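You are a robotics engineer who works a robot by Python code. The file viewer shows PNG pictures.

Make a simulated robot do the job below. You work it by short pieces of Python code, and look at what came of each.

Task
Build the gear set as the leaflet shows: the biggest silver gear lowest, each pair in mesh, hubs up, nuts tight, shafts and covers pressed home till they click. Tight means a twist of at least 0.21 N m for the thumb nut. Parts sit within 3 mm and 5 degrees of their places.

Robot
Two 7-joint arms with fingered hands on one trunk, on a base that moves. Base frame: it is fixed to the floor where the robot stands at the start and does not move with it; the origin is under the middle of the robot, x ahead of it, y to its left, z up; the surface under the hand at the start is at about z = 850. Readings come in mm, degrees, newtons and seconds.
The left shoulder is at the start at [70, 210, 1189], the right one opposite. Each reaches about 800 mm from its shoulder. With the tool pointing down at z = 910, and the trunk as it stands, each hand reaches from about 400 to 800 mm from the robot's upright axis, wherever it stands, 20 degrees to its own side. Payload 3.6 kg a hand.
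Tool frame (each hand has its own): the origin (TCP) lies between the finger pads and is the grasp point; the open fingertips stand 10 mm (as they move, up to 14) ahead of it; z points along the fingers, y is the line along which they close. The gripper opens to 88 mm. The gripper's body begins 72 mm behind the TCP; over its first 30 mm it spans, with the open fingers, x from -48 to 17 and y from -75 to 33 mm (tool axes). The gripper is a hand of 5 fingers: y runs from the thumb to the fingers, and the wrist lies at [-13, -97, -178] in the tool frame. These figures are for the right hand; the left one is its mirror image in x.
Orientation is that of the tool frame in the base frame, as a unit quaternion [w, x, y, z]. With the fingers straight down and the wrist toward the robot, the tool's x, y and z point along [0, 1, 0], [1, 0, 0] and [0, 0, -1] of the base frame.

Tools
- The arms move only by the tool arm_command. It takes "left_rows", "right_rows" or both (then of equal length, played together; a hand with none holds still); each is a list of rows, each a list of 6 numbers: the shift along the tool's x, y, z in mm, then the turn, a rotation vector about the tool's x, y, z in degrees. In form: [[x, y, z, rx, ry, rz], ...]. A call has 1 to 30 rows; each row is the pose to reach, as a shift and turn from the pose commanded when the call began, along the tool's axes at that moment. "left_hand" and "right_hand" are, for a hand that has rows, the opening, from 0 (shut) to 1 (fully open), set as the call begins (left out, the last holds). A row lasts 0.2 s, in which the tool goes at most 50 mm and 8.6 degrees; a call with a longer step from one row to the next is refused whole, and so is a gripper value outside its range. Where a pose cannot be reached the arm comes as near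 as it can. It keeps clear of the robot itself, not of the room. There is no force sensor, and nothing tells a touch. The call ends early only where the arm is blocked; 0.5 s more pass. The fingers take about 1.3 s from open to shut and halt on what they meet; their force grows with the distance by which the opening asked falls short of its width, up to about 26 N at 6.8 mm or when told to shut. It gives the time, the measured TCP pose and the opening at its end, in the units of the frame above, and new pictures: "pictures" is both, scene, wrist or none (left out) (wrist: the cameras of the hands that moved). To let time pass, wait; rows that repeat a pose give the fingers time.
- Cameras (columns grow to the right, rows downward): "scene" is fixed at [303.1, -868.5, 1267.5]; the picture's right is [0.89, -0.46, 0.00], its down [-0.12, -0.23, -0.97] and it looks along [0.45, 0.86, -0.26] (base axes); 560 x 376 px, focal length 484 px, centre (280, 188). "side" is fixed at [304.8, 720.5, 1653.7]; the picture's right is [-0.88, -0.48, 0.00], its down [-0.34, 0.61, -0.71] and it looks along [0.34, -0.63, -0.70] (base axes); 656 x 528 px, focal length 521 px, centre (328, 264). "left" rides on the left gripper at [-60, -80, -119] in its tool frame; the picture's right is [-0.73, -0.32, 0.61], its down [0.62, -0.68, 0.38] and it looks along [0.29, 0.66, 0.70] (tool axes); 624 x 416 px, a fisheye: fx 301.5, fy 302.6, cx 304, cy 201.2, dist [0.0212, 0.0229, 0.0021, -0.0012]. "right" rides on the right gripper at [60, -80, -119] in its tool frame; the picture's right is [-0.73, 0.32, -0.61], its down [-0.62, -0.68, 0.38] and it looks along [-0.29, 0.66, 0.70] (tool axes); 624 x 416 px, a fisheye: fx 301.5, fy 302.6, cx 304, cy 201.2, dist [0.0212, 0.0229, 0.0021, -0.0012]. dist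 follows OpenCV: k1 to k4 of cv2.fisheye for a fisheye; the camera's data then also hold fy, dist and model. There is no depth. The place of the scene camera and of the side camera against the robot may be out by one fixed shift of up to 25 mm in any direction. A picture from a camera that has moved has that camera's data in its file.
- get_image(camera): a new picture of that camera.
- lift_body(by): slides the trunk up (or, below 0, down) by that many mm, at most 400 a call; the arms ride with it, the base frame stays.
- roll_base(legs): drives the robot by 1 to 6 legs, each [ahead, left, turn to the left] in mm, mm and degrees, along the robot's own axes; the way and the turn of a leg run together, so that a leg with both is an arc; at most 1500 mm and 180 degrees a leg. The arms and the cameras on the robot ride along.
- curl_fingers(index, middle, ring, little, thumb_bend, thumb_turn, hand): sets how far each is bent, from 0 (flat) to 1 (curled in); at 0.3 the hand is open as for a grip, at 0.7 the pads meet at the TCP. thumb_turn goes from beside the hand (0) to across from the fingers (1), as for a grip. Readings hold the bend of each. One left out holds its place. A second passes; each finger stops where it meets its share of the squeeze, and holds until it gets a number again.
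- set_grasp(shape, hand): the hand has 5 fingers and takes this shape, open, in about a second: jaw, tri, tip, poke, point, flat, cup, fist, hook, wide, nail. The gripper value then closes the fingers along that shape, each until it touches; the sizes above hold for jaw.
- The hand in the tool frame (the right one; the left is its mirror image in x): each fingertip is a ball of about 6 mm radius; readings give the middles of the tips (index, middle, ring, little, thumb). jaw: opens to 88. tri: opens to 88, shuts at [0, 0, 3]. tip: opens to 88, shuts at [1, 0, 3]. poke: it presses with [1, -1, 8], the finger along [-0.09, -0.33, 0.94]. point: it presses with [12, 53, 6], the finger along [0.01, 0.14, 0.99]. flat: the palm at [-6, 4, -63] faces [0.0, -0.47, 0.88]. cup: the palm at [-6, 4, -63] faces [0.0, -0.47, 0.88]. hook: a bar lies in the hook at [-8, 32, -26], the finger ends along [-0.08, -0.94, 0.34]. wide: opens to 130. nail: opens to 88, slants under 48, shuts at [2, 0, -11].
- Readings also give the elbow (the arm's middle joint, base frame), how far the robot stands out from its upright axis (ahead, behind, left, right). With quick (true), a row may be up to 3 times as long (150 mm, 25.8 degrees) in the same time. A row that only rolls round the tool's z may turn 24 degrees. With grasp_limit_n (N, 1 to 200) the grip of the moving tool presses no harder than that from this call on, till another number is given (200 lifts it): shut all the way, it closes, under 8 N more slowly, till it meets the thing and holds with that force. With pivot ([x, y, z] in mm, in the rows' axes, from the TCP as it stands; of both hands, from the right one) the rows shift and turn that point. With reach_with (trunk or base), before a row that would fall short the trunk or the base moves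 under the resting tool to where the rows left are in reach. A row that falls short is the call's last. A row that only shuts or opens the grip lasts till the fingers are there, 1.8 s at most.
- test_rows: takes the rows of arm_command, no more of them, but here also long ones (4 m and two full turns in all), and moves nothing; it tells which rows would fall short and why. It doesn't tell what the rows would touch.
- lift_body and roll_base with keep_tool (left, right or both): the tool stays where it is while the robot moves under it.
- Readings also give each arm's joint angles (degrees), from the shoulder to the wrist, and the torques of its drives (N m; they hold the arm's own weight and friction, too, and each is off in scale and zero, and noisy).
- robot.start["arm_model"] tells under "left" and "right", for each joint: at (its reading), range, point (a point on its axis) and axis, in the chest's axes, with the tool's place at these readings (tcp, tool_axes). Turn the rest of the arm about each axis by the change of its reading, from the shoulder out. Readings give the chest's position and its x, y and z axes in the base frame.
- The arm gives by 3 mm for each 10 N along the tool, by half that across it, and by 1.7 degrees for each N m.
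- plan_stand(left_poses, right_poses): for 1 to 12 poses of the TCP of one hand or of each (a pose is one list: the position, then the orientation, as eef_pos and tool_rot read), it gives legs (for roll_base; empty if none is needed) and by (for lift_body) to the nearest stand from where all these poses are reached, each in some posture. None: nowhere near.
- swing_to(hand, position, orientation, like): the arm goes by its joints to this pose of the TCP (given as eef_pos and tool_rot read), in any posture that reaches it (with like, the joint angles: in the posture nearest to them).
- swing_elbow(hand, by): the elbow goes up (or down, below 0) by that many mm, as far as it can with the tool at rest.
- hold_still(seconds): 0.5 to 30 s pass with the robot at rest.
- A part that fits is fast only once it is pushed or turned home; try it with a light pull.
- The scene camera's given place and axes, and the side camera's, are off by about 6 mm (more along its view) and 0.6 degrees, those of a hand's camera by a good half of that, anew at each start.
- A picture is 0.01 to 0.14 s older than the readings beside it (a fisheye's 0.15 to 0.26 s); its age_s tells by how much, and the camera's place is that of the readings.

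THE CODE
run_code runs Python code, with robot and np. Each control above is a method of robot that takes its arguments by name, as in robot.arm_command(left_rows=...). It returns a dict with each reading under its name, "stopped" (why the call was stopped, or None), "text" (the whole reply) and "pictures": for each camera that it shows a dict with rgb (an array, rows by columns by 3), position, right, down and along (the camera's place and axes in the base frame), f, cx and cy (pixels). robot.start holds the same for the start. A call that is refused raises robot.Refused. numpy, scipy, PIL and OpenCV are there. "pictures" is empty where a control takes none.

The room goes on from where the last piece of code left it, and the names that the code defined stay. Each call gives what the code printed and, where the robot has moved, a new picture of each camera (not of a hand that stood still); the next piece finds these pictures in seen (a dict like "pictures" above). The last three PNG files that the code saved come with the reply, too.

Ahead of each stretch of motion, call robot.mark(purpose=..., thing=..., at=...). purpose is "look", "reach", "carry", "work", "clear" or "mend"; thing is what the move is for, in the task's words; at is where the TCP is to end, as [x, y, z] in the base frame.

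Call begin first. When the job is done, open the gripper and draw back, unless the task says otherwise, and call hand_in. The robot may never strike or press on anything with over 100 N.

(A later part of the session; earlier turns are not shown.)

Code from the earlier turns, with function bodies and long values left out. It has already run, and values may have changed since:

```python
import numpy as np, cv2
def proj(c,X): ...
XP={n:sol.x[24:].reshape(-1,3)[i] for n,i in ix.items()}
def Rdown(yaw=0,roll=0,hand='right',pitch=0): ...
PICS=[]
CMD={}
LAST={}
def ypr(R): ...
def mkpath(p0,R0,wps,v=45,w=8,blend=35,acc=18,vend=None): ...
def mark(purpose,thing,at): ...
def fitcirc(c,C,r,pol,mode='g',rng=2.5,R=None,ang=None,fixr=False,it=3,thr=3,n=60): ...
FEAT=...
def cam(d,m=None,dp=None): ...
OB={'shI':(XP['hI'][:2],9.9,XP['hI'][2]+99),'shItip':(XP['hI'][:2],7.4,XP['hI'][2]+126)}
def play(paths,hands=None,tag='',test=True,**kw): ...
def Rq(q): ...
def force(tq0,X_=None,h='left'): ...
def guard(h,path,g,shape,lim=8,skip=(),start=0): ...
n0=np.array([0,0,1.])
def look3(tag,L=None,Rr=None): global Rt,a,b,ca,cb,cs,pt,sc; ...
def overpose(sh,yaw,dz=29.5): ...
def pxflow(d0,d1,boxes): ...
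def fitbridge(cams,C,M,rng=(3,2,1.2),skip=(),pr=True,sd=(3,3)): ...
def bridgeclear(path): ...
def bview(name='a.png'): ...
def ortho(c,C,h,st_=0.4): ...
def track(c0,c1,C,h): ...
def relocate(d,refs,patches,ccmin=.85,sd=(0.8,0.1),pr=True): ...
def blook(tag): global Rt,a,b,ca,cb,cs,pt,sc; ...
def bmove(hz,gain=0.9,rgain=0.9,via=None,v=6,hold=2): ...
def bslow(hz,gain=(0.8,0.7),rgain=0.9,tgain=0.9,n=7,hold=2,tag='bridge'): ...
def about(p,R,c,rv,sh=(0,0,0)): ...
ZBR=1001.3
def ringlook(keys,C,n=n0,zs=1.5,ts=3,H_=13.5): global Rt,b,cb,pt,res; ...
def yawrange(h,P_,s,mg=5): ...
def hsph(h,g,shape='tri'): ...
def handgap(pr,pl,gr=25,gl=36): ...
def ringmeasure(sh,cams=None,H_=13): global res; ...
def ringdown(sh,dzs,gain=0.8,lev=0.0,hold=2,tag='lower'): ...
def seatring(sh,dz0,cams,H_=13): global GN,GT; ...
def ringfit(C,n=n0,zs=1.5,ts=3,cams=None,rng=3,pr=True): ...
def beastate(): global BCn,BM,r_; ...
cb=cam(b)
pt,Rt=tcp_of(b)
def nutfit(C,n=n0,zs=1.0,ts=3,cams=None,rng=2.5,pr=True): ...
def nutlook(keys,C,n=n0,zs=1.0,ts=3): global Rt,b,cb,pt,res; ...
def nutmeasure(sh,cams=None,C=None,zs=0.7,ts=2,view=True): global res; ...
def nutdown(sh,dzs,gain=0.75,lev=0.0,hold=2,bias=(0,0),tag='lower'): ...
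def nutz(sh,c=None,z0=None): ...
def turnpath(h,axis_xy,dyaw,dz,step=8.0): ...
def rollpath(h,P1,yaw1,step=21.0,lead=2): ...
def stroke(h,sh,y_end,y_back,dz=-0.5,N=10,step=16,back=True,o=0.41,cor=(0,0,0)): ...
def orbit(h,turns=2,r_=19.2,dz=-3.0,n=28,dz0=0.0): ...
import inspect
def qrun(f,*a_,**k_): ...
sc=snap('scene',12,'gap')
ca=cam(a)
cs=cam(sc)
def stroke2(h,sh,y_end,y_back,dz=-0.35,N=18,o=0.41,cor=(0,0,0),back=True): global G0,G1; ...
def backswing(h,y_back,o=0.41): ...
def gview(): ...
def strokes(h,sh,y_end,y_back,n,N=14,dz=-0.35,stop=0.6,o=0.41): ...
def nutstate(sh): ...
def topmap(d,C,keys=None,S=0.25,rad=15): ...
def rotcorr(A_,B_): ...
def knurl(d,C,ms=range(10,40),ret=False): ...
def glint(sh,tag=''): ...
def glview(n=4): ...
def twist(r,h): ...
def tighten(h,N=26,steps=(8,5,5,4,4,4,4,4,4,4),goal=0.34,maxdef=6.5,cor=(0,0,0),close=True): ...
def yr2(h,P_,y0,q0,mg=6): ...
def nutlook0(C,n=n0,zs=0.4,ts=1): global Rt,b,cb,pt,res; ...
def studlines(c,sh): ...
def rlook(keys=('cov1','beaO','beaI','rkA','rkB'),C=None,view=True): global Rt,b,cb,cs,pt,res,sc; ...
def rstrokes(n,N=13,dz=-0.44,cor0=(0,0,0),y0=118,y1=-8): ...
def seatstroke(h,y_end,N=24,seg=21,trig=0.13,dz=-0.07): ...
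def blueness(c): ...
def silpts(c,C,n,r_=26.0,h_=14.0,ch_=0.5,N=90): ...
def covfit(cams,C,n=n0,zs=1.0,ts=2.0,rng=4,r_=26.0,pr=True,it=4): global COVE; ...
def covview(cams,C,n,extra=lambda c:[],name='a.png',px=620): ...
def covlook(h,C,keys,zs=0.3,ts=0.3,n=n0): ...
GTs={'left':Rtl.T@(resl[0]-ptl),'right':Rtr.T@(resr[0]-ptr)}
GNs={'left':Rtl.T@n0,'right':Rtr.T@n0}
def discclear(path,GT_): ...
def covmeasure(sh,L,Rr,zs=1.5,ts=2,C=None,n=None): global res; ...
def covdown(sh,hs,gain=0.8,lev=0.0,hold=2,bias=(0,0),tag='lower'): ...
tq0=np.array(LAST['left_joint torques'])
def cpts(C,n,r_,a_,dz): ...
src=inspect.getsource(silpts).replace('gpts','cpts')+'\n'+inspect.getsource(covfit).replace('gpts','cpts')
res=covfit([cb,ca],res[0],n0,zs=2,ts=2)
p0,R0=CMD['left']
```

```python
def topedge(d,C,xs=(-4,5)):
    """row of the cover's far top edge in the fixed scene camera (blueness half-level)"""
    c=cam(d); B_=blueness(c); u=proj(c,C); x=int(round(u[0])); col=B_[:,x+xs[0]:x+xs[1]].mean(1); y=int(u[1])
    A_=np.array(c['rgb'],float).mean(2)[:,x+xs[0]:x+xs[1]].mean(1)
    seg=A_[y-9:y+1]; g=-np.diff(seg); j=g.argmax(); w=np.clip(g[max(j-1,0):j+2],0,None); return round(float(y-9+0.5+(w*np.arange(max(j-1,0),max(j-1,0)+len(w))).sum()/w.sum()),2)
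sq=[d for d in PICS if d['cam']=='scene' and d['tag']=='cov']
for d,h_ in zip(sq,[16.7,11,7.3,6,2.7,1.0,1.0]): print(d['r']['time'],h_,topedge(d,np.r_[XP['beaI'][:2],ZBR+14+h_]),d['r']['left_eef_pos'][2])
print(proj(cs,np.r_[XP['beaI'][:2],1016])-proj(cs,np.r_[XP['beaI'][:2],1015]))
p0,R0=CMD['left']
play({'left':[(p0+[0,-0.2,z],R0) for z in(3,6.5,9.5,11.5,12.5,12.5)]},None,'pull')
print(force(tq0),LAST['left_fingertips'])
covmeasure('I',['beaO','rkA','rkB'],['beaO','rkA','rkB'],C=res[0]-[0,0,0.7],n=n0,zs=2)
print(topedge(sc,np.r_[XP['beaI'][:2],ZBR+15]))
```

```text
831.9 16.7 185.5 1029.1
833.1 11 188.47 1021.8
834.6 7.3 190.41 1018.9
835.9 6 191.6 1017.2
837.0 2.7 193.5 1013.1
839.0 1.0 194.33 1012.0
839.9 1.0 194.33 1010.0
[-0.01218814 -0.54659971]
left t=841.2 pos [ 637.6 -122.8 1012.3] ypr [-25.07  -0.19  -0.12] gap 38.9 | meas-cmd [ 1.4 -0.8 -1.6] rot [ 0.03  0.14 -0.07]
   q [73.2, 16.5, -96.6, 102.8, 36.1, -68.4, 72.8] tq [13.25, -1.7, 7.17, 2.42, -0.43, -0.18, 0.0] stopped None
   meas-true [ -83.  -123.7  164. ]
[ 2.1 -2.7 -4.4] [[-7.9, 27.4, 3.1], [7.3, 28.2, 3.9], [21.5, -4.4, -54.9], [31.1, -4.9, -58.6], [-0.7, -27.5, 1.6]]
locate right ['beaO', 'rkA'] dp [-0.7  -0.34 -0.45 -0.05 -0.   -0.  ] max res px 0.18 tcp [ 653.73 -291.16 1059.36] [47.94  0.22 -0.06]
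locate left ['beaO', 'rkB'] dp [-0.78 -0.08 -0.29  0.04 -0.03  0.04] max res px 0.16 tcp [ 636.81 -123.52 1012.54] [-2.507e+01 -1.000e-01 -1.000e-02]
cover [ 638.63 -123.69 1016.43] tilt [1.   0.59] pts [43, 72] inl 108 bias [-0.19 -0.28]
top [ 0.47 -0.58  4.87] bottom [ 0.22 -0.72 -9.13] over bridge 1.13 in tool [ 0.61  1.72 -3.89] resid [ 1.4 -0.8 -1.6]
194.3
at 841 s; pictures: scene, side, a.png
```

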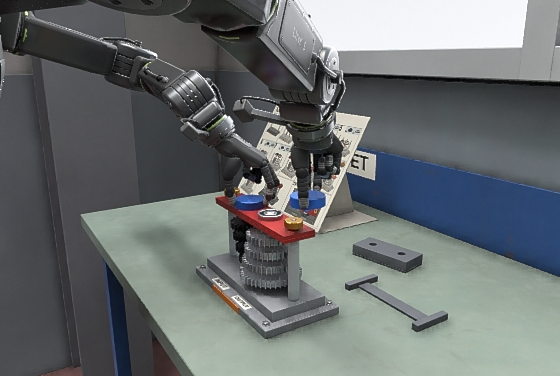

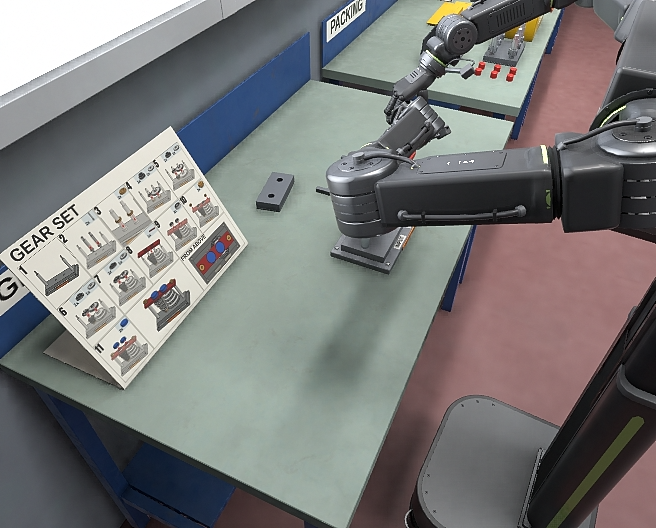

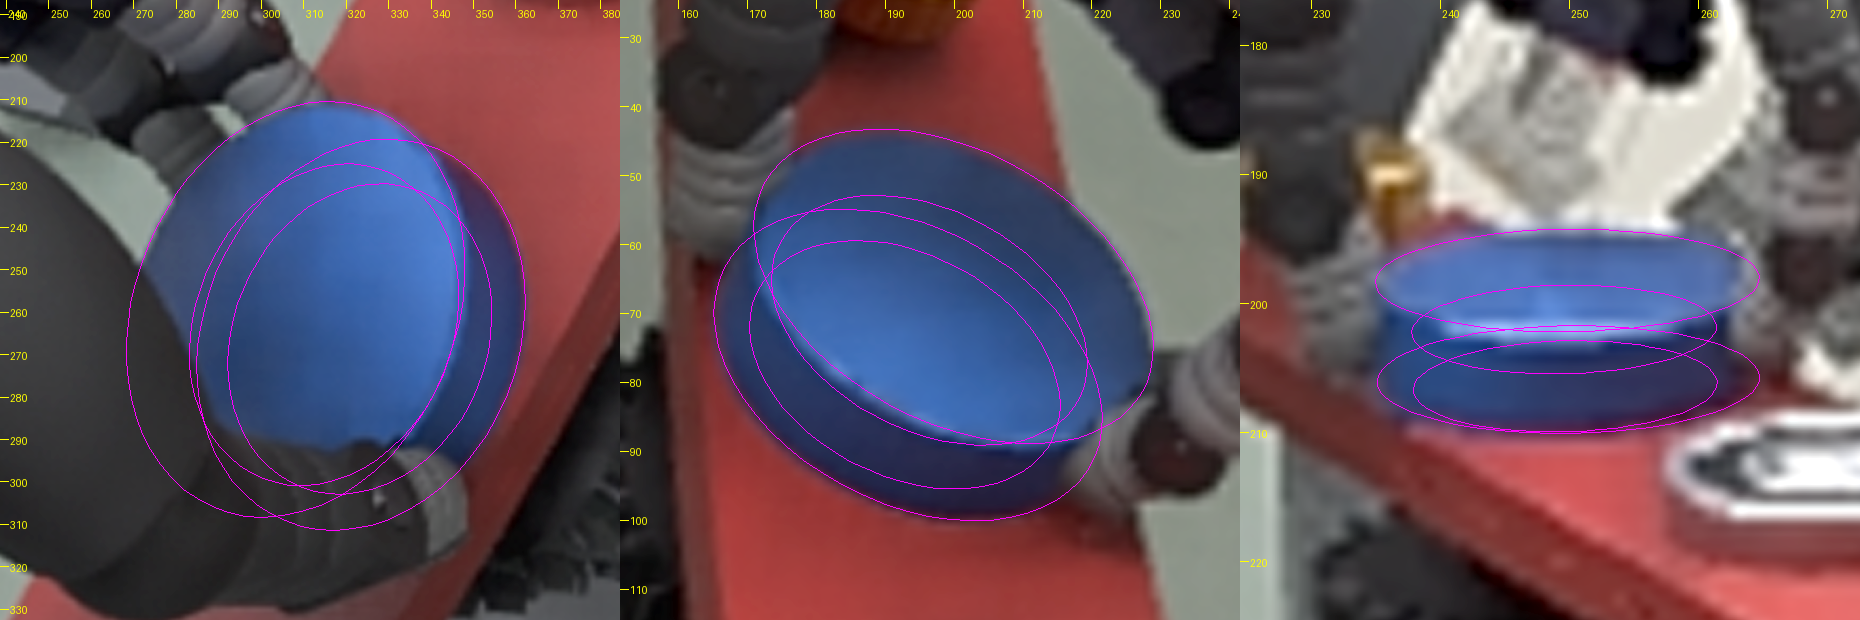

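```python
mark('clear','blue cover on the INPUT bearing',[650,-26,1058])
p0,R0=CMD['left']
play({'left':[(p0+[0,0,-1.5],R0)]*3},{'left':0.72},'open',grasp_limit_n=9)
look3('cov',L=['beaO','rkA','rkB'],Rr=['beaO','rkA','rkB'])
res=covfit([cb,ca],res[0]-[0,0,0.5],n0,zs=1,ts=0.5); print(topedge(sc,np.r_[XP['beaI'][:2],ZBR+15]))
for c in(cb,ca):
    for k,C_,ft in(('nutR',XP['tR']+[0,0,0.3],(4.2,1,'brass')),('nutL',np.r_[633.2,-53.7,1017.7],(4.2,1,'brass')),('covI',np.r_[XP['beaI'][:2],1015.6],(25.7,-1,'B'))):
        try:
            f=fitcirc(c,C_,ft[0],ft[1],ft[2],2.5); print(k,(f['C']-C_).round(2),{q:(np.round(v,2) if np.ndim(v)==0 else '') for q,v in f.items()})
        except Exception as e: print(k,'ERR',e)
covview([cb,ca,cs],*res)
```

```text
left t=842.5 pos [ 638.  -122.6 1012.8] ypr [-25.07  -0.04  -0.16] gap 65.6 | meas-cmd [ 1.8 -0.6  0.4] rot [-0.01 -0.02 -0.07]
   q [73.1, 16.5, -96.6, 102.6, 36.1, -68.3, 72.6] tq [12.4, -1.88, 6.37, 2.15, -0.46, 0.03, 0.03] stopped None
   meas-true [ -82.6 -123.6  166. ]
locate right ['beaO', 'rkA'] dp [-0.77  0.48  0.19 -0.02  0.   -0.08] max res px 0.3 tcp [ 652.95 -290.69 1059.6 ] [4.787e+01 2.500e-01 2.000e-02]
locate left ['beaO', 'rkB'] dp [-0.2  -0.04 -0.13  0.02  0.01  0.01] max res px 0.06 tcp [ 636.62 -122.65 1012.86] [-25.03  -0.05  -0.1 ]
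cover [ 638.44 -123.78 1016.47] tilt [ 0.8  -0.26] pts [50, 77] inl 116 bias [-0.39 -0.47]
194.29
nutR [-0.1  0.1  0. ] {'C': '', 'r': np.float64(3.75), 'uv': '', 'rms': np.float64(0.17), 'share': np.float64(1.0), 'e': '', 'n': ''}
nutL [ 0.09 -0.18  0.  ] {'C': '', 'r': np.float64(3.88), 'uv': '', 'rms': np.float64(0.12), 'share': np.float64(1.0), 'e': '', 'n': ''}
covI [ 0.51 -0.47  0.  ] {'C': '', 'r': np.float64(25.89), 'uv': '', 'rms': np.float64(0.16), 'share': np.float64(0.42), 'e': '', 'n': ''}
nutR [-0.38 -0.54  0.  ] {'C': '', 'r': np.float64(3.97), 'uv': '', 'rms': np.float64(0.12), 'share': np.float64(1.0), 'e': '', 'n': ''}
nutL [ 0.72 -0.08  0.  ] {'C': '', 'r': np.float64(3.52), 'uv': '', 'rms': np.float64(0.18), 'share': np.float64(0.87), 'e': '', 'n': ''}
covI [-0.25 -0.48  0.  ] {'C': '', 'r': np.float64(25.2), 'uv': '', 'rms': np.float64(0.24), 'share': np.float64(0.73), 'e': '', 'n': ''}
at 842 s; pictures: scene, left, side, a.png
```

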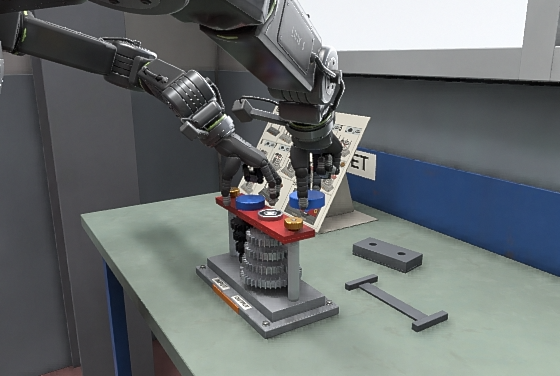

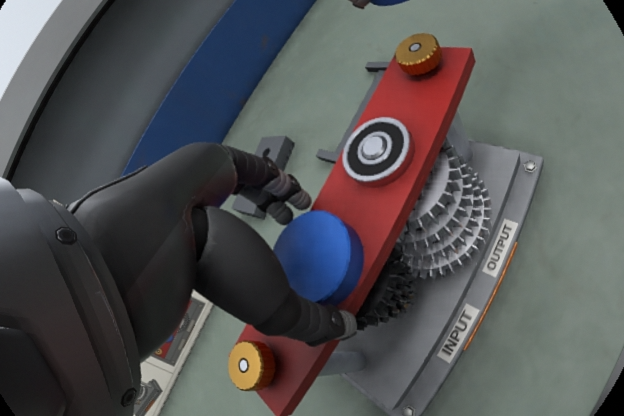

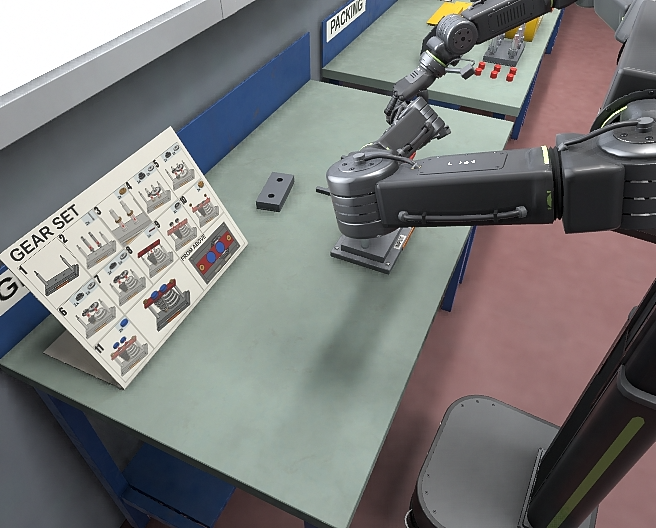

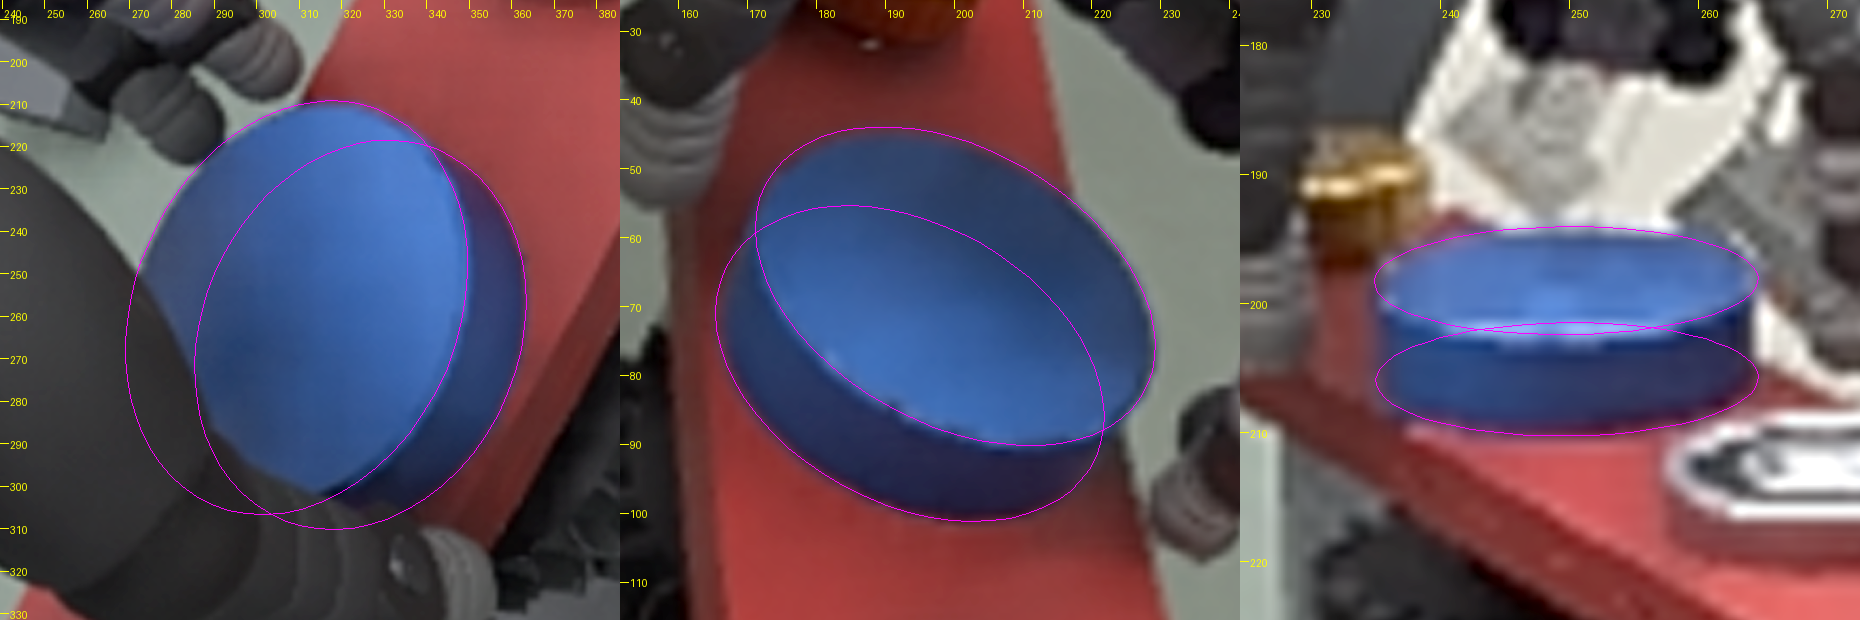

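```python
XP['nutR']=np.array([647.1,-262.7,1017.7]); XP['nutL']=np.array([633.4,-53.85,1017.7]); XP['covI']=np.array([638.35,-123.55,1015.7])
FEAT['nutR']=FEAT['nutL']=(3.85,1,'brass'); FEAT['covI']=(25.6,-1,'B')
OB['covI']=(XP['covI'][:2].copy(),26.2,1016.0)
HH='right'; GT,GN=GTs['right'],GNs['right']
PT,RT=overpose('O',25,dz=17.5); print(PT,ypr(RT))
pl0,Rl0=CMD['left']; pr0,Rr0=CMD['right']
pl=mkpath(pl0,Rl0,[(pl0+[0,0,34],Rl0),(np.array([652,-26,1060.]),Rdown(-46))],v=25,w=6,blend=12)
pr=[(pr0,Rr0)]*3+mkpath(pr0,Rr0,[(PT+[0,-6,24],RT),(PT,RT)],v=24,w=6,blend=10)
n_=max(len(pl),len(pr)); pl+=[pl[-1]]*(n_-len(pl)); pr+=[pr[-1]]*(n_-len(pr))
guard('left',pl,39,'tri',lim=4); guard('right',pr,30,'tri',lim=6); hg=handgap(pr,pl,30,39); print(n_,hg,discclear(pr,GT)); assert hg>25
mark('carry','blue cover for the OUTPUT bearing',PT)
play({'left':pl+[pl[-1]]*2,'right':pr+[pr[-1]]*2},None,'carry cover')
KK=['nutR','nutL','covI','rkA','rkB']
covmeasure('O',KK,KK)
```

```text
[ 642.07332373 -192.17970521 1027.0144096 ] [25.          0.20240542 -0.21630535]
clear [('covI', np.float64(9.4), 0, [-7.0, 39.0, 3.0]), ('beaI', np.float64(18.0), 0, [-7.0, 39.0, 3.0]), ('br6', np.float64(19.5), 0, [-0.0, -39.0, 3.0]), ('br4', np.float64(19.7), 0, [-7.0, 39.0, 3.0])]
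clear [('beaO', np.float64(10.8), 8, [0.0, -30.0, 3.0]), ('br2', np.float64(16.2), 8, [0.0, -30.0, 3.0]), ('br3', np.float64(16.4), 8, [0.0, -30.0, 3.0]), ('br4', np.float64(16.7), 8, [7.0, 30.0, 3.0])]
9 90.9 (9.4, 'shOtip', 7)
left t=845.6 pos [ 651.4  -28.4 1061.2] ypr [-46.06   0.06   0.15] gap 64.1 | meas-cmd [-0.6 -2.4  1.2] rot [ 0.15 -0.06 -0.06]
   q [82.7, 36.8, -97.4, 110.5, 57.6, -49.9, 38.8] tq [11.63, -0.96, 6.48, 1.11, -0.33, 0.27, 0.07] stopped None
right t=845.6 pos [ 641.6 -192.  1028.3] ypr [25.01  0.29 -0.18] gap 44.7 | meas-cmd [-0.5  0.2  1.3] rot [ 0.03 -0.09  0.01]
   q [89.9, 52.3, -114.0, 119.9, 41.5, -47.1, 64.4] tq [10.79, 0.49, 5.46, 0.48, -0.28, 0.32, -0.04] stopped None
   meas-true [ -88.7 -122.8  163.1]
   meas-true [-148.1   -9.1   46.3]
locate left ['nutR', 'nutL', 'covI'] dp [ 0.21  0.35  0.12 -0.04 -0.01 -0.02] max res px 0.4 tcp [ 652.5   -28.7  1060.84] [-46.05   0.05   0.06]
locate right ['nutR', 'nutL', 'covI', 'rkA'] dp [ 0.07  1.   -0.39 -0.03 -0.   -0.02] max res px 0.33 tcp [ 642.03 -191.29 1027.8 ] [24.98  0.27 -0.23]
cover [ 641.33 -192.29 1031.07] tilt [-0.07  1.92] pts [42, 83] inl 86 bias [ 0.31 -0.35]
top [-1.34  0.7  19.51] bottom [-1.32  0.23  5.52] over bridge 15.77 in tool [-0.64 -1.04 -3.26] resid [-0.5  0.2  1.3]
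at 846 s; pictures: scene, right, left, side, a.png
```

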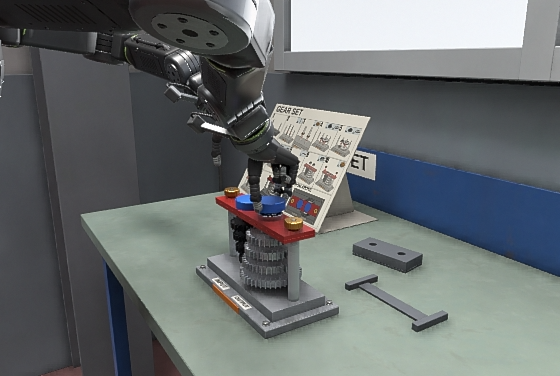

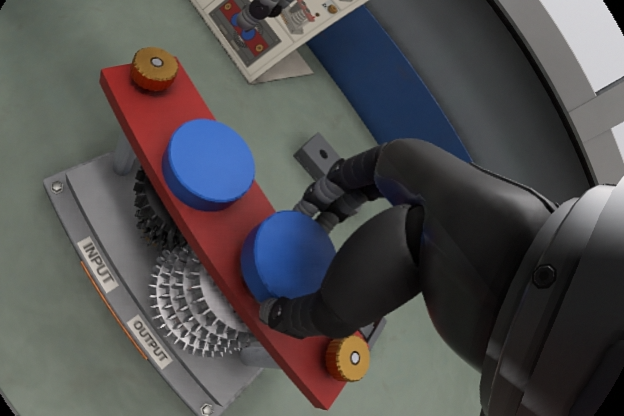

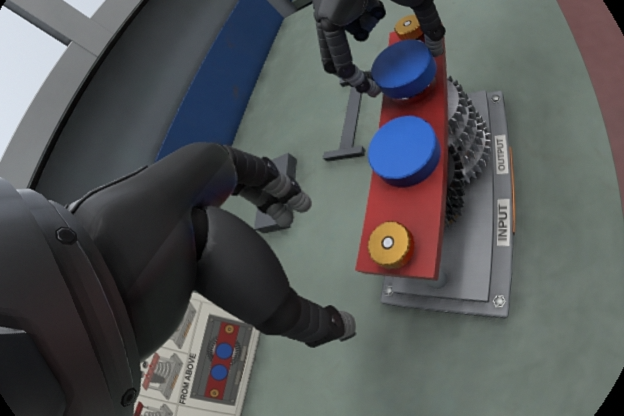

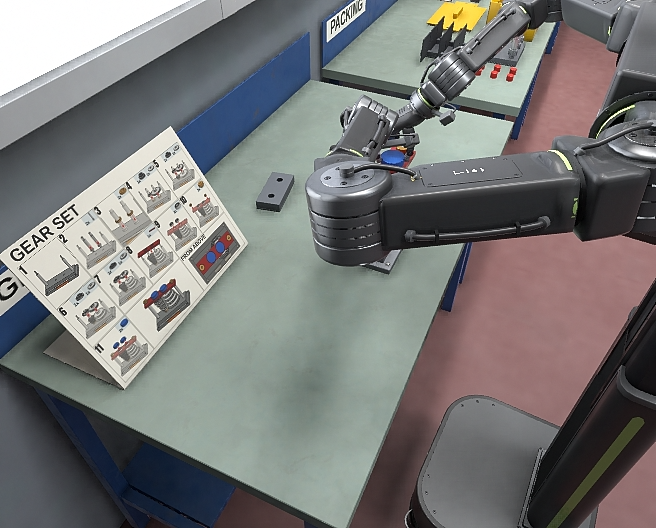

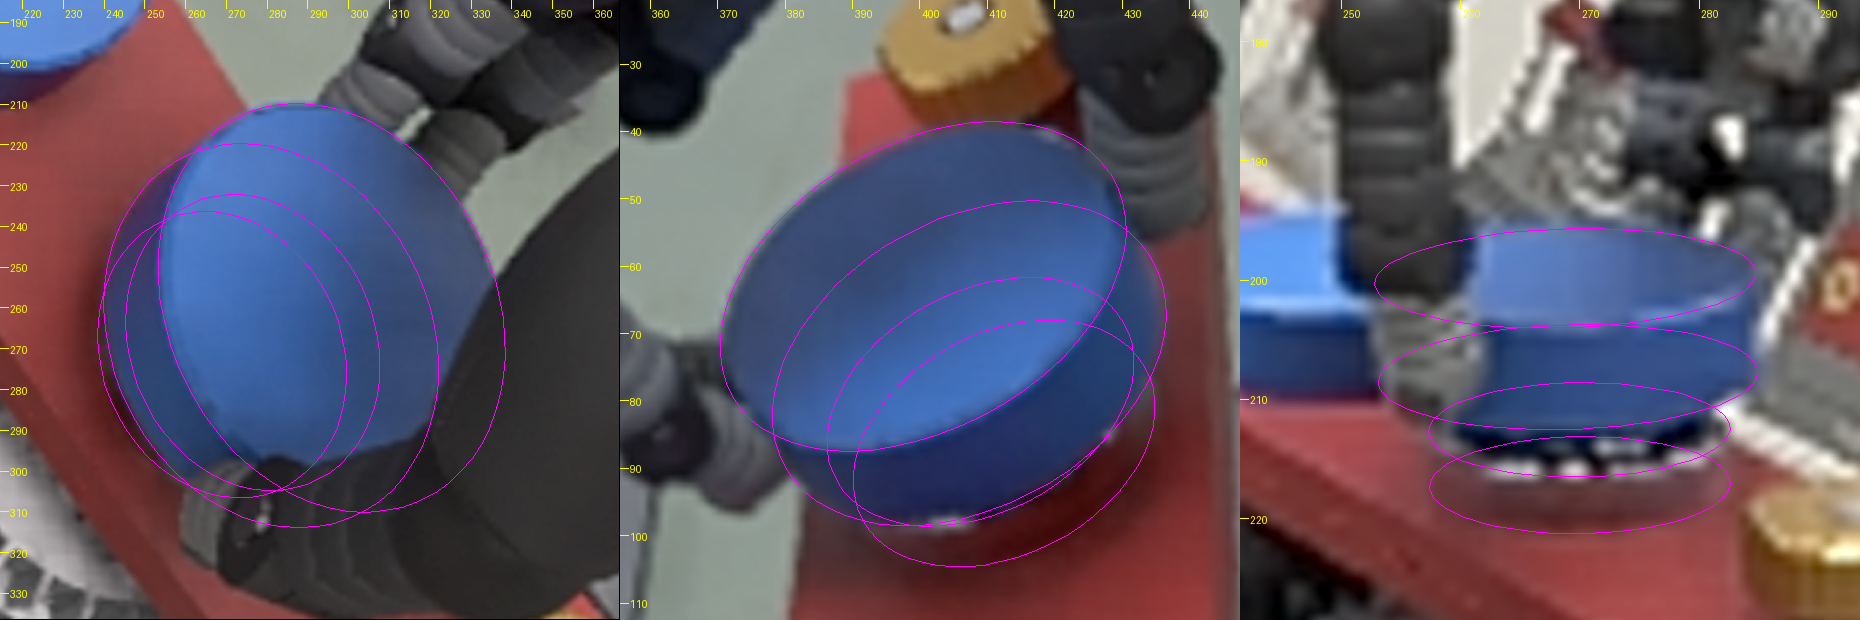

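```python
res=(res[0],np.array([0,0.01,1.0])/np.linalg.norm([0,0.01,1.0]))
GT=Rt.T@(res[0]-pt); GN=Rt.T@res[1]
covdown('O',[14,12,10.6,10.0],gain=0.85)
covmeasure('O',KK,KK,ts=1)
```

```text
right t=847.8 pos [ 641.2 -193.5 1022. ] ypr [25.01  0.29 -0.18] gap 44.7 | meas-cmd [-2.1 -0.7  0.8] rot [ 0.03 -0.09  0.01]
   q [89.0, 52.2, -114.0, 119.4, 40.5, -46.8, 64.7] tq [11.81, 0.47, 5.62, 0.48, -0.18, 0.29, -0.02] stopped None
   meas-true [-149.2   -9.4   45.7]
locate left ['nutR', 'nutL', 'covI'] dp [ 0.05  0.02 -0.05 -0.02 -0.   -0.01] max res px 0.46 tcp [ 652.29  -29.15 1060.64] [-4.604e+01 -1.000e-02  6.000e-02]
locate right ['nutR', 'nutL', 'covI', 'rkA'] dp [ 0.24  0.42 -0.1  -0.05 -0.04  0.  ] max res px 0.36 tcp [ 642.37 -192.41 1021.92] [24.95  0.29 -0.21]
cover [ 641.7  -193.26 1024.94] tilt [-1.3  1.1] pts [44, 76] inl 96 bias [-0.05  0.02]
top [-0.98 -0.27 13.38] bottom [-0.66 -0.54 -0.61] over bridge 9.64 in tool [-0.5  -0.96 -3.02] resid [-2.1 -0.7  0.8]
at 848 s; pictures: scene, right, side, a.png
```

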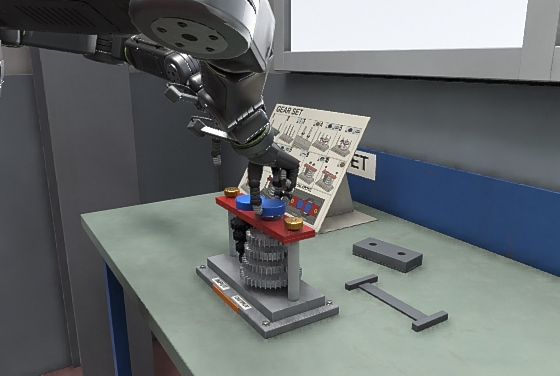

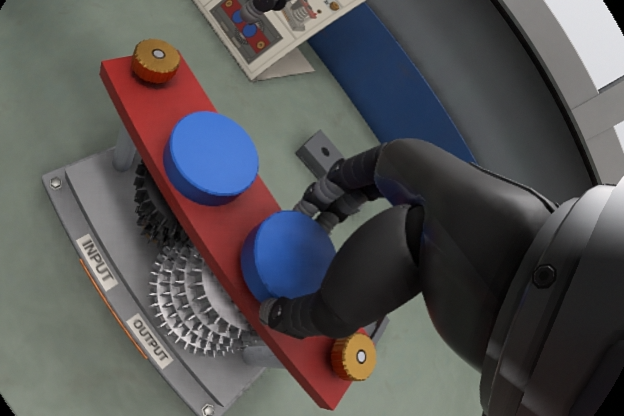

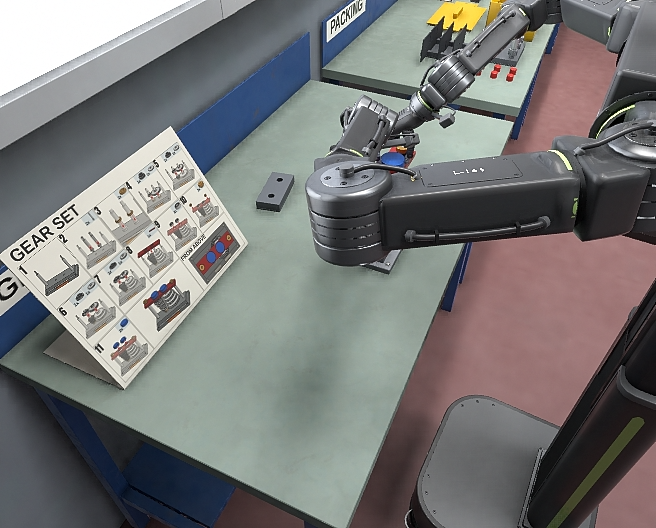

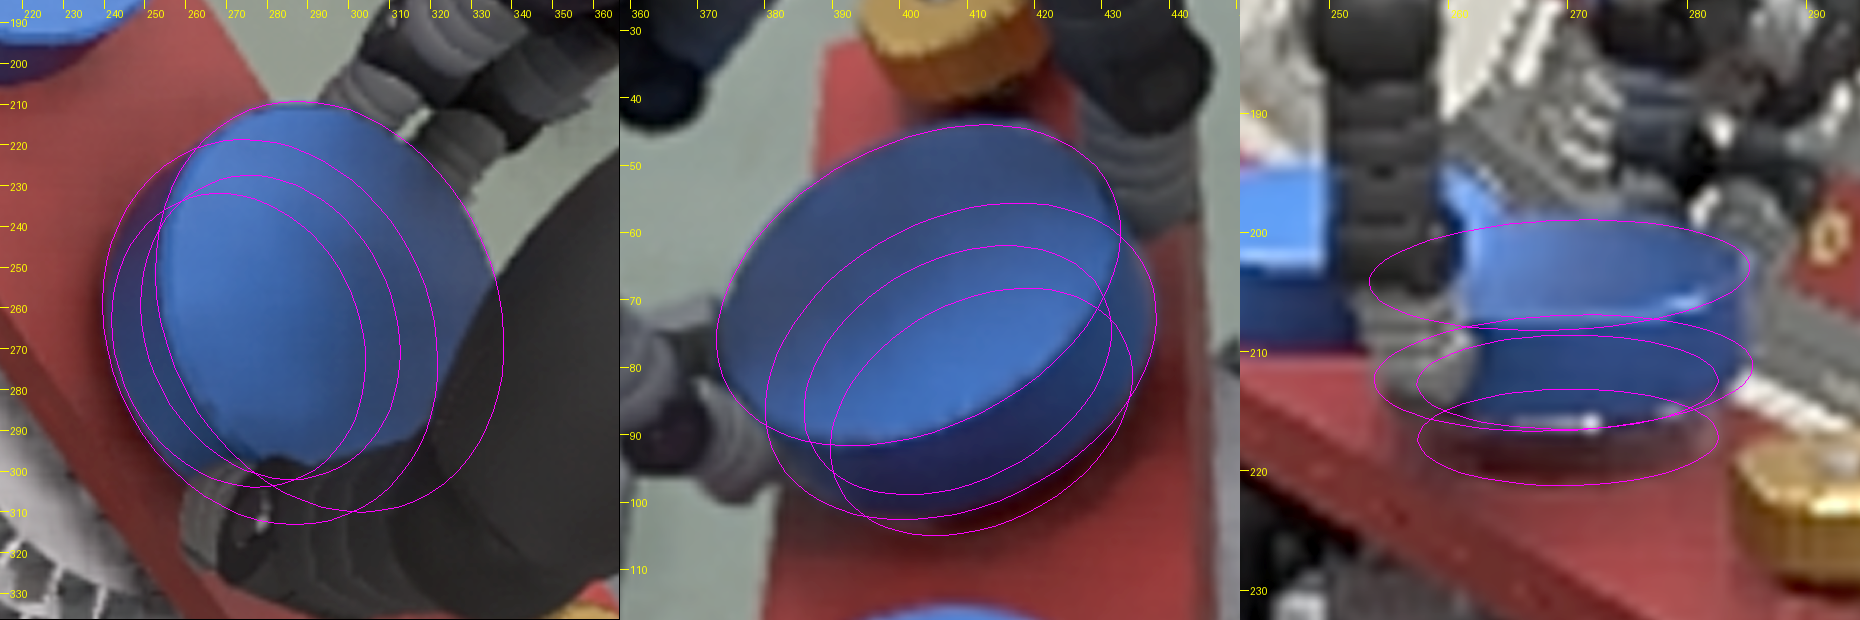

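```python
res=(res[0],np.array([-0.008,0.008,1.0])/np.linalg.norm([-0.008,0.008,1.0]))
tq0=np.array(LAST['right_joint torques'])
covdown('O',[9.6,9.3,8.2,6.9,5.6,4.8],gain=1.0)
print(force(tq0,h='right'))
covmeasure('O',KK,KK,ts=1.5)
```

```text
right t=849.5 pos [ 643.3 -191.5 1017.6] ypr [25.01  0.29 -0.18] gap 44.7 | meas-cmd [-1.   1.1  1.2] rot [ 0.03 -0.09  0.01]
   q [88.3, 51.8, -113.9, 118.7, 39.9, -46.4, 64.8] tq [10.83, 0.29, 5.43, 0.63, -0.27, 0.34, -0.06] stopped None
   meas-true [-148.    -7.    46.2]
[-1.2 -1.   2.3]
locate left ['nutR', 'nutL', 'covI'] dp [ 0.18  0.05 -0.02 -0.02 -0.01 -0.01] max res px 0.48 tcp [ 652.42  -29.12 1060.56] [-46.04  -0.     0.06]
locate right ['nutR', 'nutL', 'covI', 'rkA'] dp [ 0.47  0.49 -0.04 -0.03 -0.   -0.02] max res px 0.42 tcp [ 643.69 -192.12 1017.92] [24.94  0.3  -0.22]
cover [ 643.52 -193.3  1021.05] tilt [0.97 0.54] pts [44, 69] inl 95 bias [0.44 0.35]
top [ 0.85 -0.31  9.5 ] bottom [ 0.61 -0.44 -4.5 ] over bridge 5.75 in tool [-1.01 -0.64 -3.12] resid [-1.   1.1  1.2]
at 850 s; pictures: scene, right, side, a.png
```

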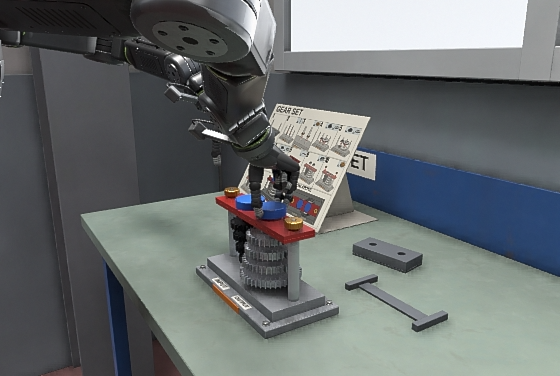

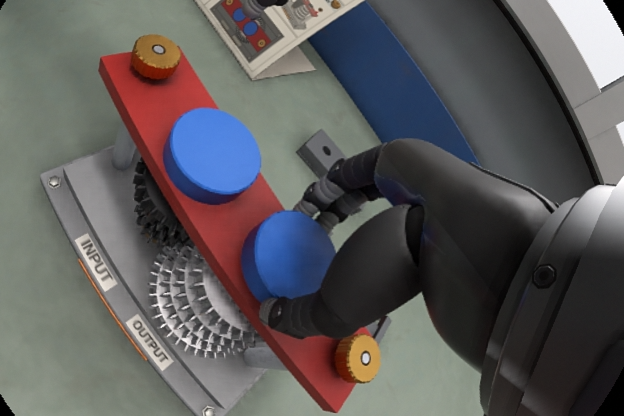

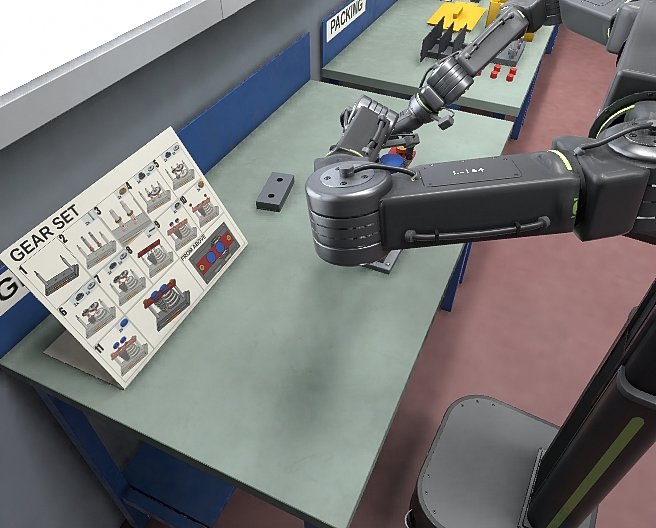

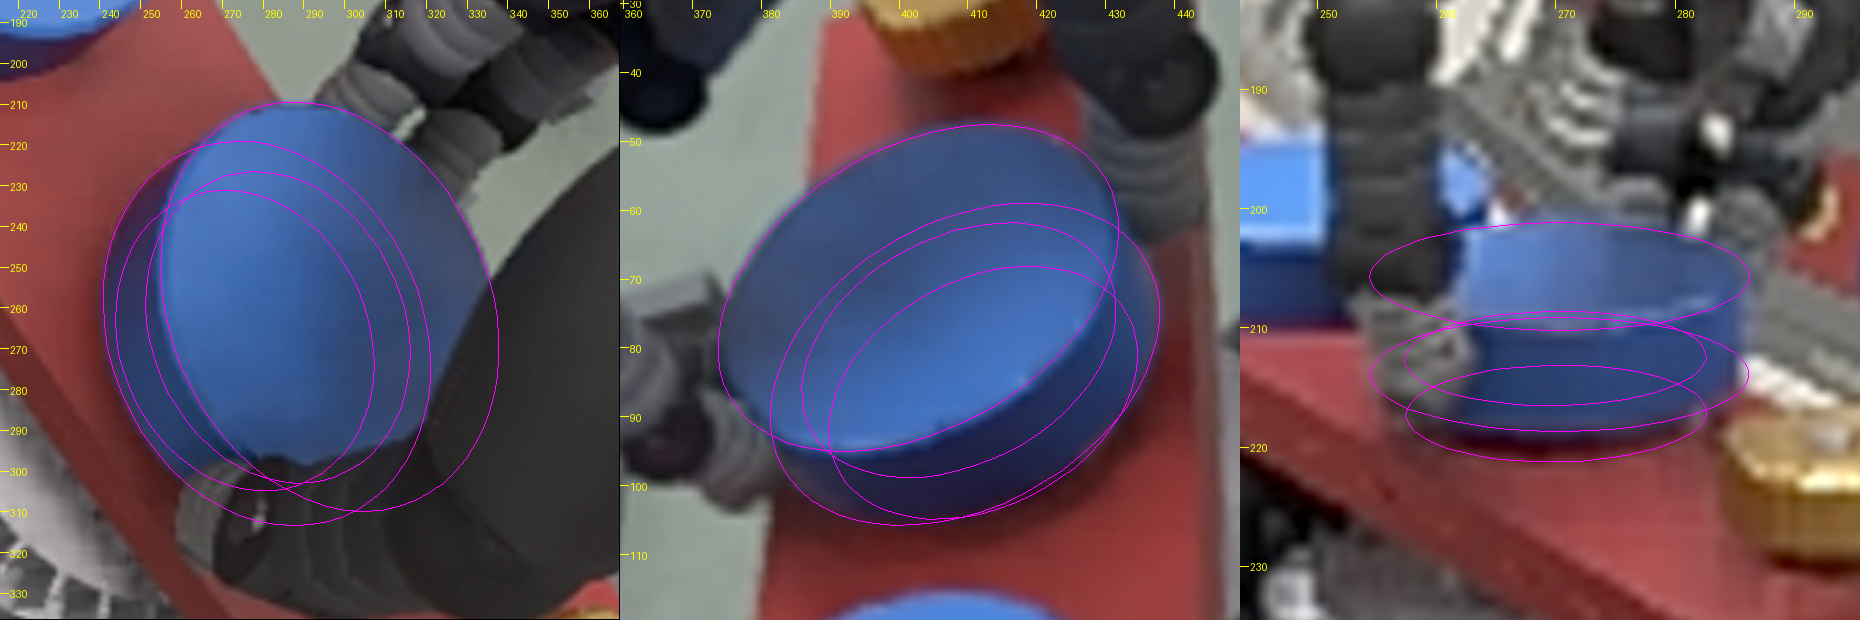

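```python
mark('work','blue cover on the OUTPUT bearing',[643,-193,1008])
def topedgeO(d,h_): return topedge(d,np.r_[XP['beaO'][:2],ZBR+14+h_],xs=(-2,3))
p0,R0=CMD['right']
play({'right':[(p0+[-0.3,0,-z],R0) for z in(1.2,2.6,3.8,3.8)]},{'right':0.0},'slide',grasp_limit_n=23)
print(force(tq0,h='right'))
covmeasure('O',KK,KK,C=res[0]-[0,0,3.2],n=n0,zs=2,ts=1)
p0,R0=CMD['right']
play({'right':[(p0+[0,0,-z],R0) for z in(1.3,2.8,4.4,6.0,7.4,8.2,8.2)]},None,'press')
print(force(tq0,h='right'),LAST['right_fingertips'])
covmeasure('O',KK,KK,C=res[0]-[0,0,1.5],n=n0,zs=2,ts=1)
# the two covers measured alike, from each hand camera, on their own axes
def topz(c,xy,z0=1015.7):
    f=fitcirc(c,np.r_[xy,z0],25.6,-1,'B',2.5); v_=f['C']-np.array(c['position']); hv=v_[:2]/np.linalg.norm(v_[:2]); o=(f['C'][:2]-xy)
    return round(float(z0-(o@hv)*v_[2]/np.linalg.norm(v_[:2])),2),round(float(f['share']),2)
for c in(ca,cb): print(topz(c,XP['beaI'][:2]),topz(c,XP['beaO'][:2]))
```

```text
right t=850.5 pos [ 641.7 -193.4 1013.7] ypr [25.01  0.35 -0.09] gap 38.3 | meas-cmd [-2.3 -0.8  1.1] rot [ 0.13 -0.15  0.01]
   q [87.7, 51.7, -113.9, 118.4, 39.3, -46.2, 65.1] tq [10.64, 0.0, 5.62, 0.51, -0.37, 0.28, 0.08] stopped None
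   meas-true [-149.3   -9.1   46.1]
[-2.2 -1.3  3.1]
locate left ['nutR', 'nutL', 'covI'] dp [-0.07 -0.06  0.05 -0.05  0.   -0.02] max res px 0.48 tcp [ 652.13  -29.21 1060.78] [-46.05   0.05   0.05]
locate right ['nutR', 'nutL', 'covI', 'rkA'] dp [ 1.29  0.81  0.41 -0.03  0.03 -0.  ] max res px 1.15 tcp [ 643.26 -192.44 1014.28] [25.03  0.29 -0.13]
cover [ 643.49 -193.68 1018.06] tilt [ 2.19 -1.72] pts [45, 71] inl 104 bias [0.04 0.09]
top [ 0.82 -0.68  6.5 ] bottom [ 0.28 -0.26 -7.48] over bridge 2.76 in tool [-1.23 -0.3  -3.77] resid [-2.3 -0.8  1.1]
right t=852.1 pos [ 643.  -191.7 1010.7] ypr [25.01  0.51 -0.05] gap 38.8 | meas-cmd [-1.   0.9  6.3] rot [ 0.16 -0.31  0.01]
   q [86.9, 51.4, -113.7, 117.6, 38.5, -45.7, 65.3] tq [5.96, 0.1, 1.17, -1.15, 0.21, -0.28, -0.11] stopped None
   meas-true [-148.    -7.4   51.3]
[-4.4 -1.7 16.5] [[7.5, 27.6, 2.5], [-6.7, 27.2, 3.3], [-21.4, -3.5, -55.1], [-31.3, -5.6, -59.9], [-0.2, -29.1, 1.2]]
locate left ['nutR', 'nutL', 'covI'] dp [-0.24  0.07 -0.23 -0.04  0.    0.07] max res px 0.48 tcp [ 651.3   -29.05 1060.53] [-4.595e+01  1.300e-01 -1.000e-02]
locate right ['nutR', 'nutL', 'covI', 'rkA'] dp [ 0.74 -0.01  0.1  -0.12 -0.06  0.  ] max res px 0.39 tcp [ 643.61 -191.63 1010.93] [24.96  0.59 -0.12]
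cover [ 643.04 -193.57 1016.22] tilt [ 1.67 -1.22] pts [42, 68] inl 95 bias [ 0.26 -0.06]
top [ 0.36 -0.58  4.66] bottom [-0.04 -0.28 -9.33] over bridge 0.92 in tool [-1.55 -1.29 -5.29] resid [-1.   0.9  6.3]
(1016.51, 0.73) (1015.84, 0.5)
(1016.04, 0.8) (1015.89, 0.4)
at 852 s; pictures: scene, right, side, a.png
```

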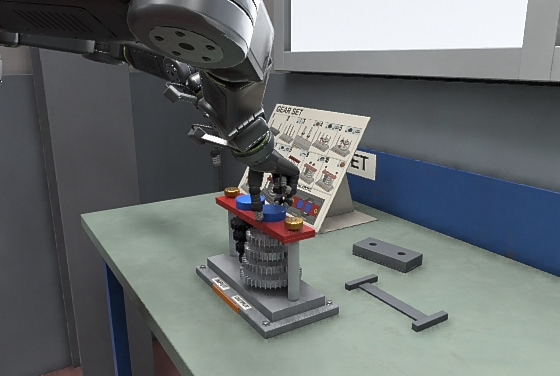

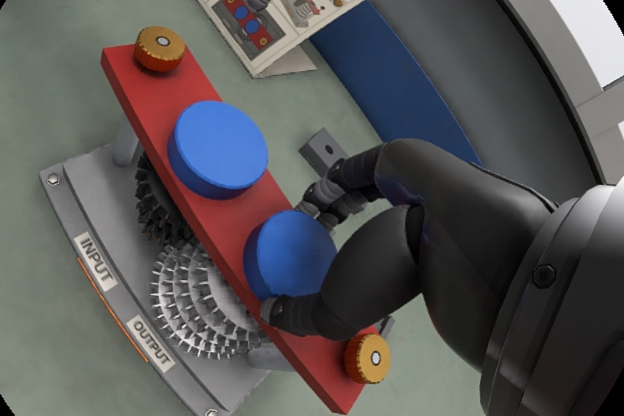

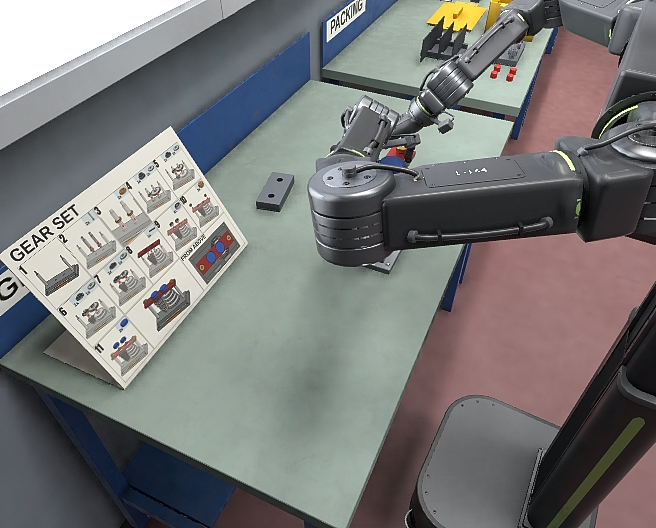

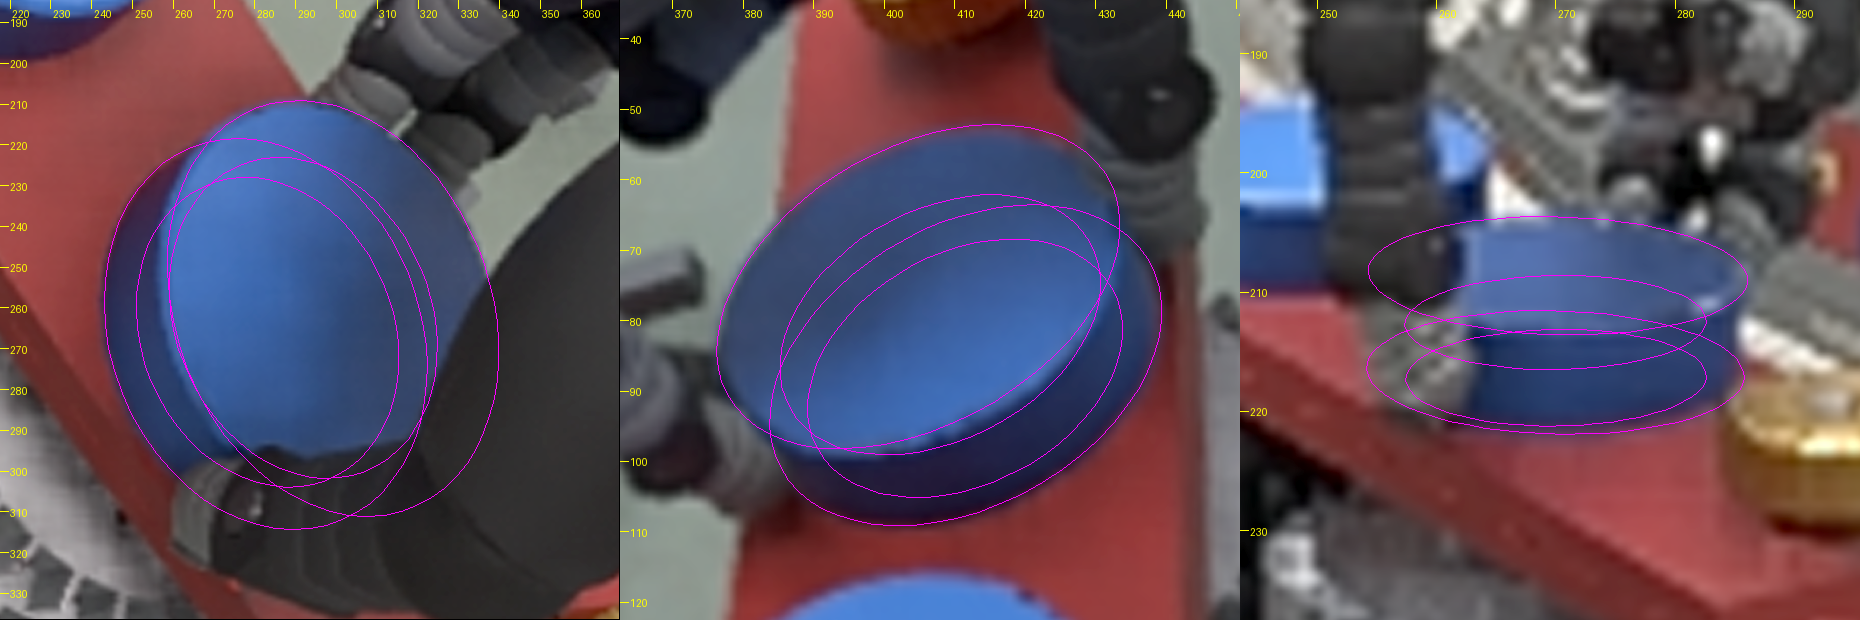

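```python
sc_press=sc
p0,R0=CMD['right']
play({'right':[(p0+[0,0,z],R0) for z in(3,6,8.5,9.8,9.8)]},None,'pull')
print(force(tq0,h='right'),LAST['right_fingertips'])
covmeasure('O',KK,KK,C=res[0],n=n0,zs=2,ts=1)
for c in(ca,cb): print(topz(c,XP['beaI'][:2]),topz(c,XP['beaO'][:2]))
print(pxflow(sc_press,sc,[(266,207,282,224)]))
```

```text
right t=853.3 pos [ 641.6 -191.8 1012.5] ypr [25.07  0.35 -0.09] gap 37.8 | meas-cmd [-2.4  0.8 -1.7] rot [ 0.13 -0.15  0.07]
   q [87.8, 51.4, -114.5, 118.3, 38.5, -45.9, 65.8] tq [14.1, 1.34, 7.53, 0.69, -0.74, 0.39, 0.11] stopped None
   meas-true [-149.4   -7.5   43.3]
[-0.7  0.9 -5.6] [[7.5, 27.6, 2.5], [-7.9, 27.8, 4.0], [-21.4, -3.5, -55.1], [-31.3, -5.6, -59.9], [-0.2, -29.1, 1.2]]
locate left ['nutR', 'nutL', 'covI'] dp [-0.01 -0.87  0.12 -0.05  0.   -0.02] max res px 0.43 tcp [ 652.6   -29.21 1060.86] [-4.602e+01  0.000e+00  4.000e-02]
locate right ['nutR', 'nutL', 'covI', 'rkA'] dp [ 1.41  0.77 -0.43 -0.04 -0.03 -0.04] max res px 0.48 tcp [ 643.35 -191.52 1012.41] [25.    0.37 -0.18]
cover [ 642.61 -193.52 1016.65] tilt [ 1.53 -1.38] pts [43, 69] inl 99 bias [ 0.04 -0.06]
top [-0.06 -0.53  5.1 ] bottom [-0.44 -0.19 -8.89] over bridge 1.35 in tool [-1.52 -1.5  -4.24] resid [-2.4  0.8 -1.7]
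(1016.65, 0.78) (1016.2, 0.52)
(1016.13, 0.78) (1015.49, 0.43)
[[0.7200000286102295, 0.05000000074505806]]
at 853 s; pictures: scene, side, a.png
```

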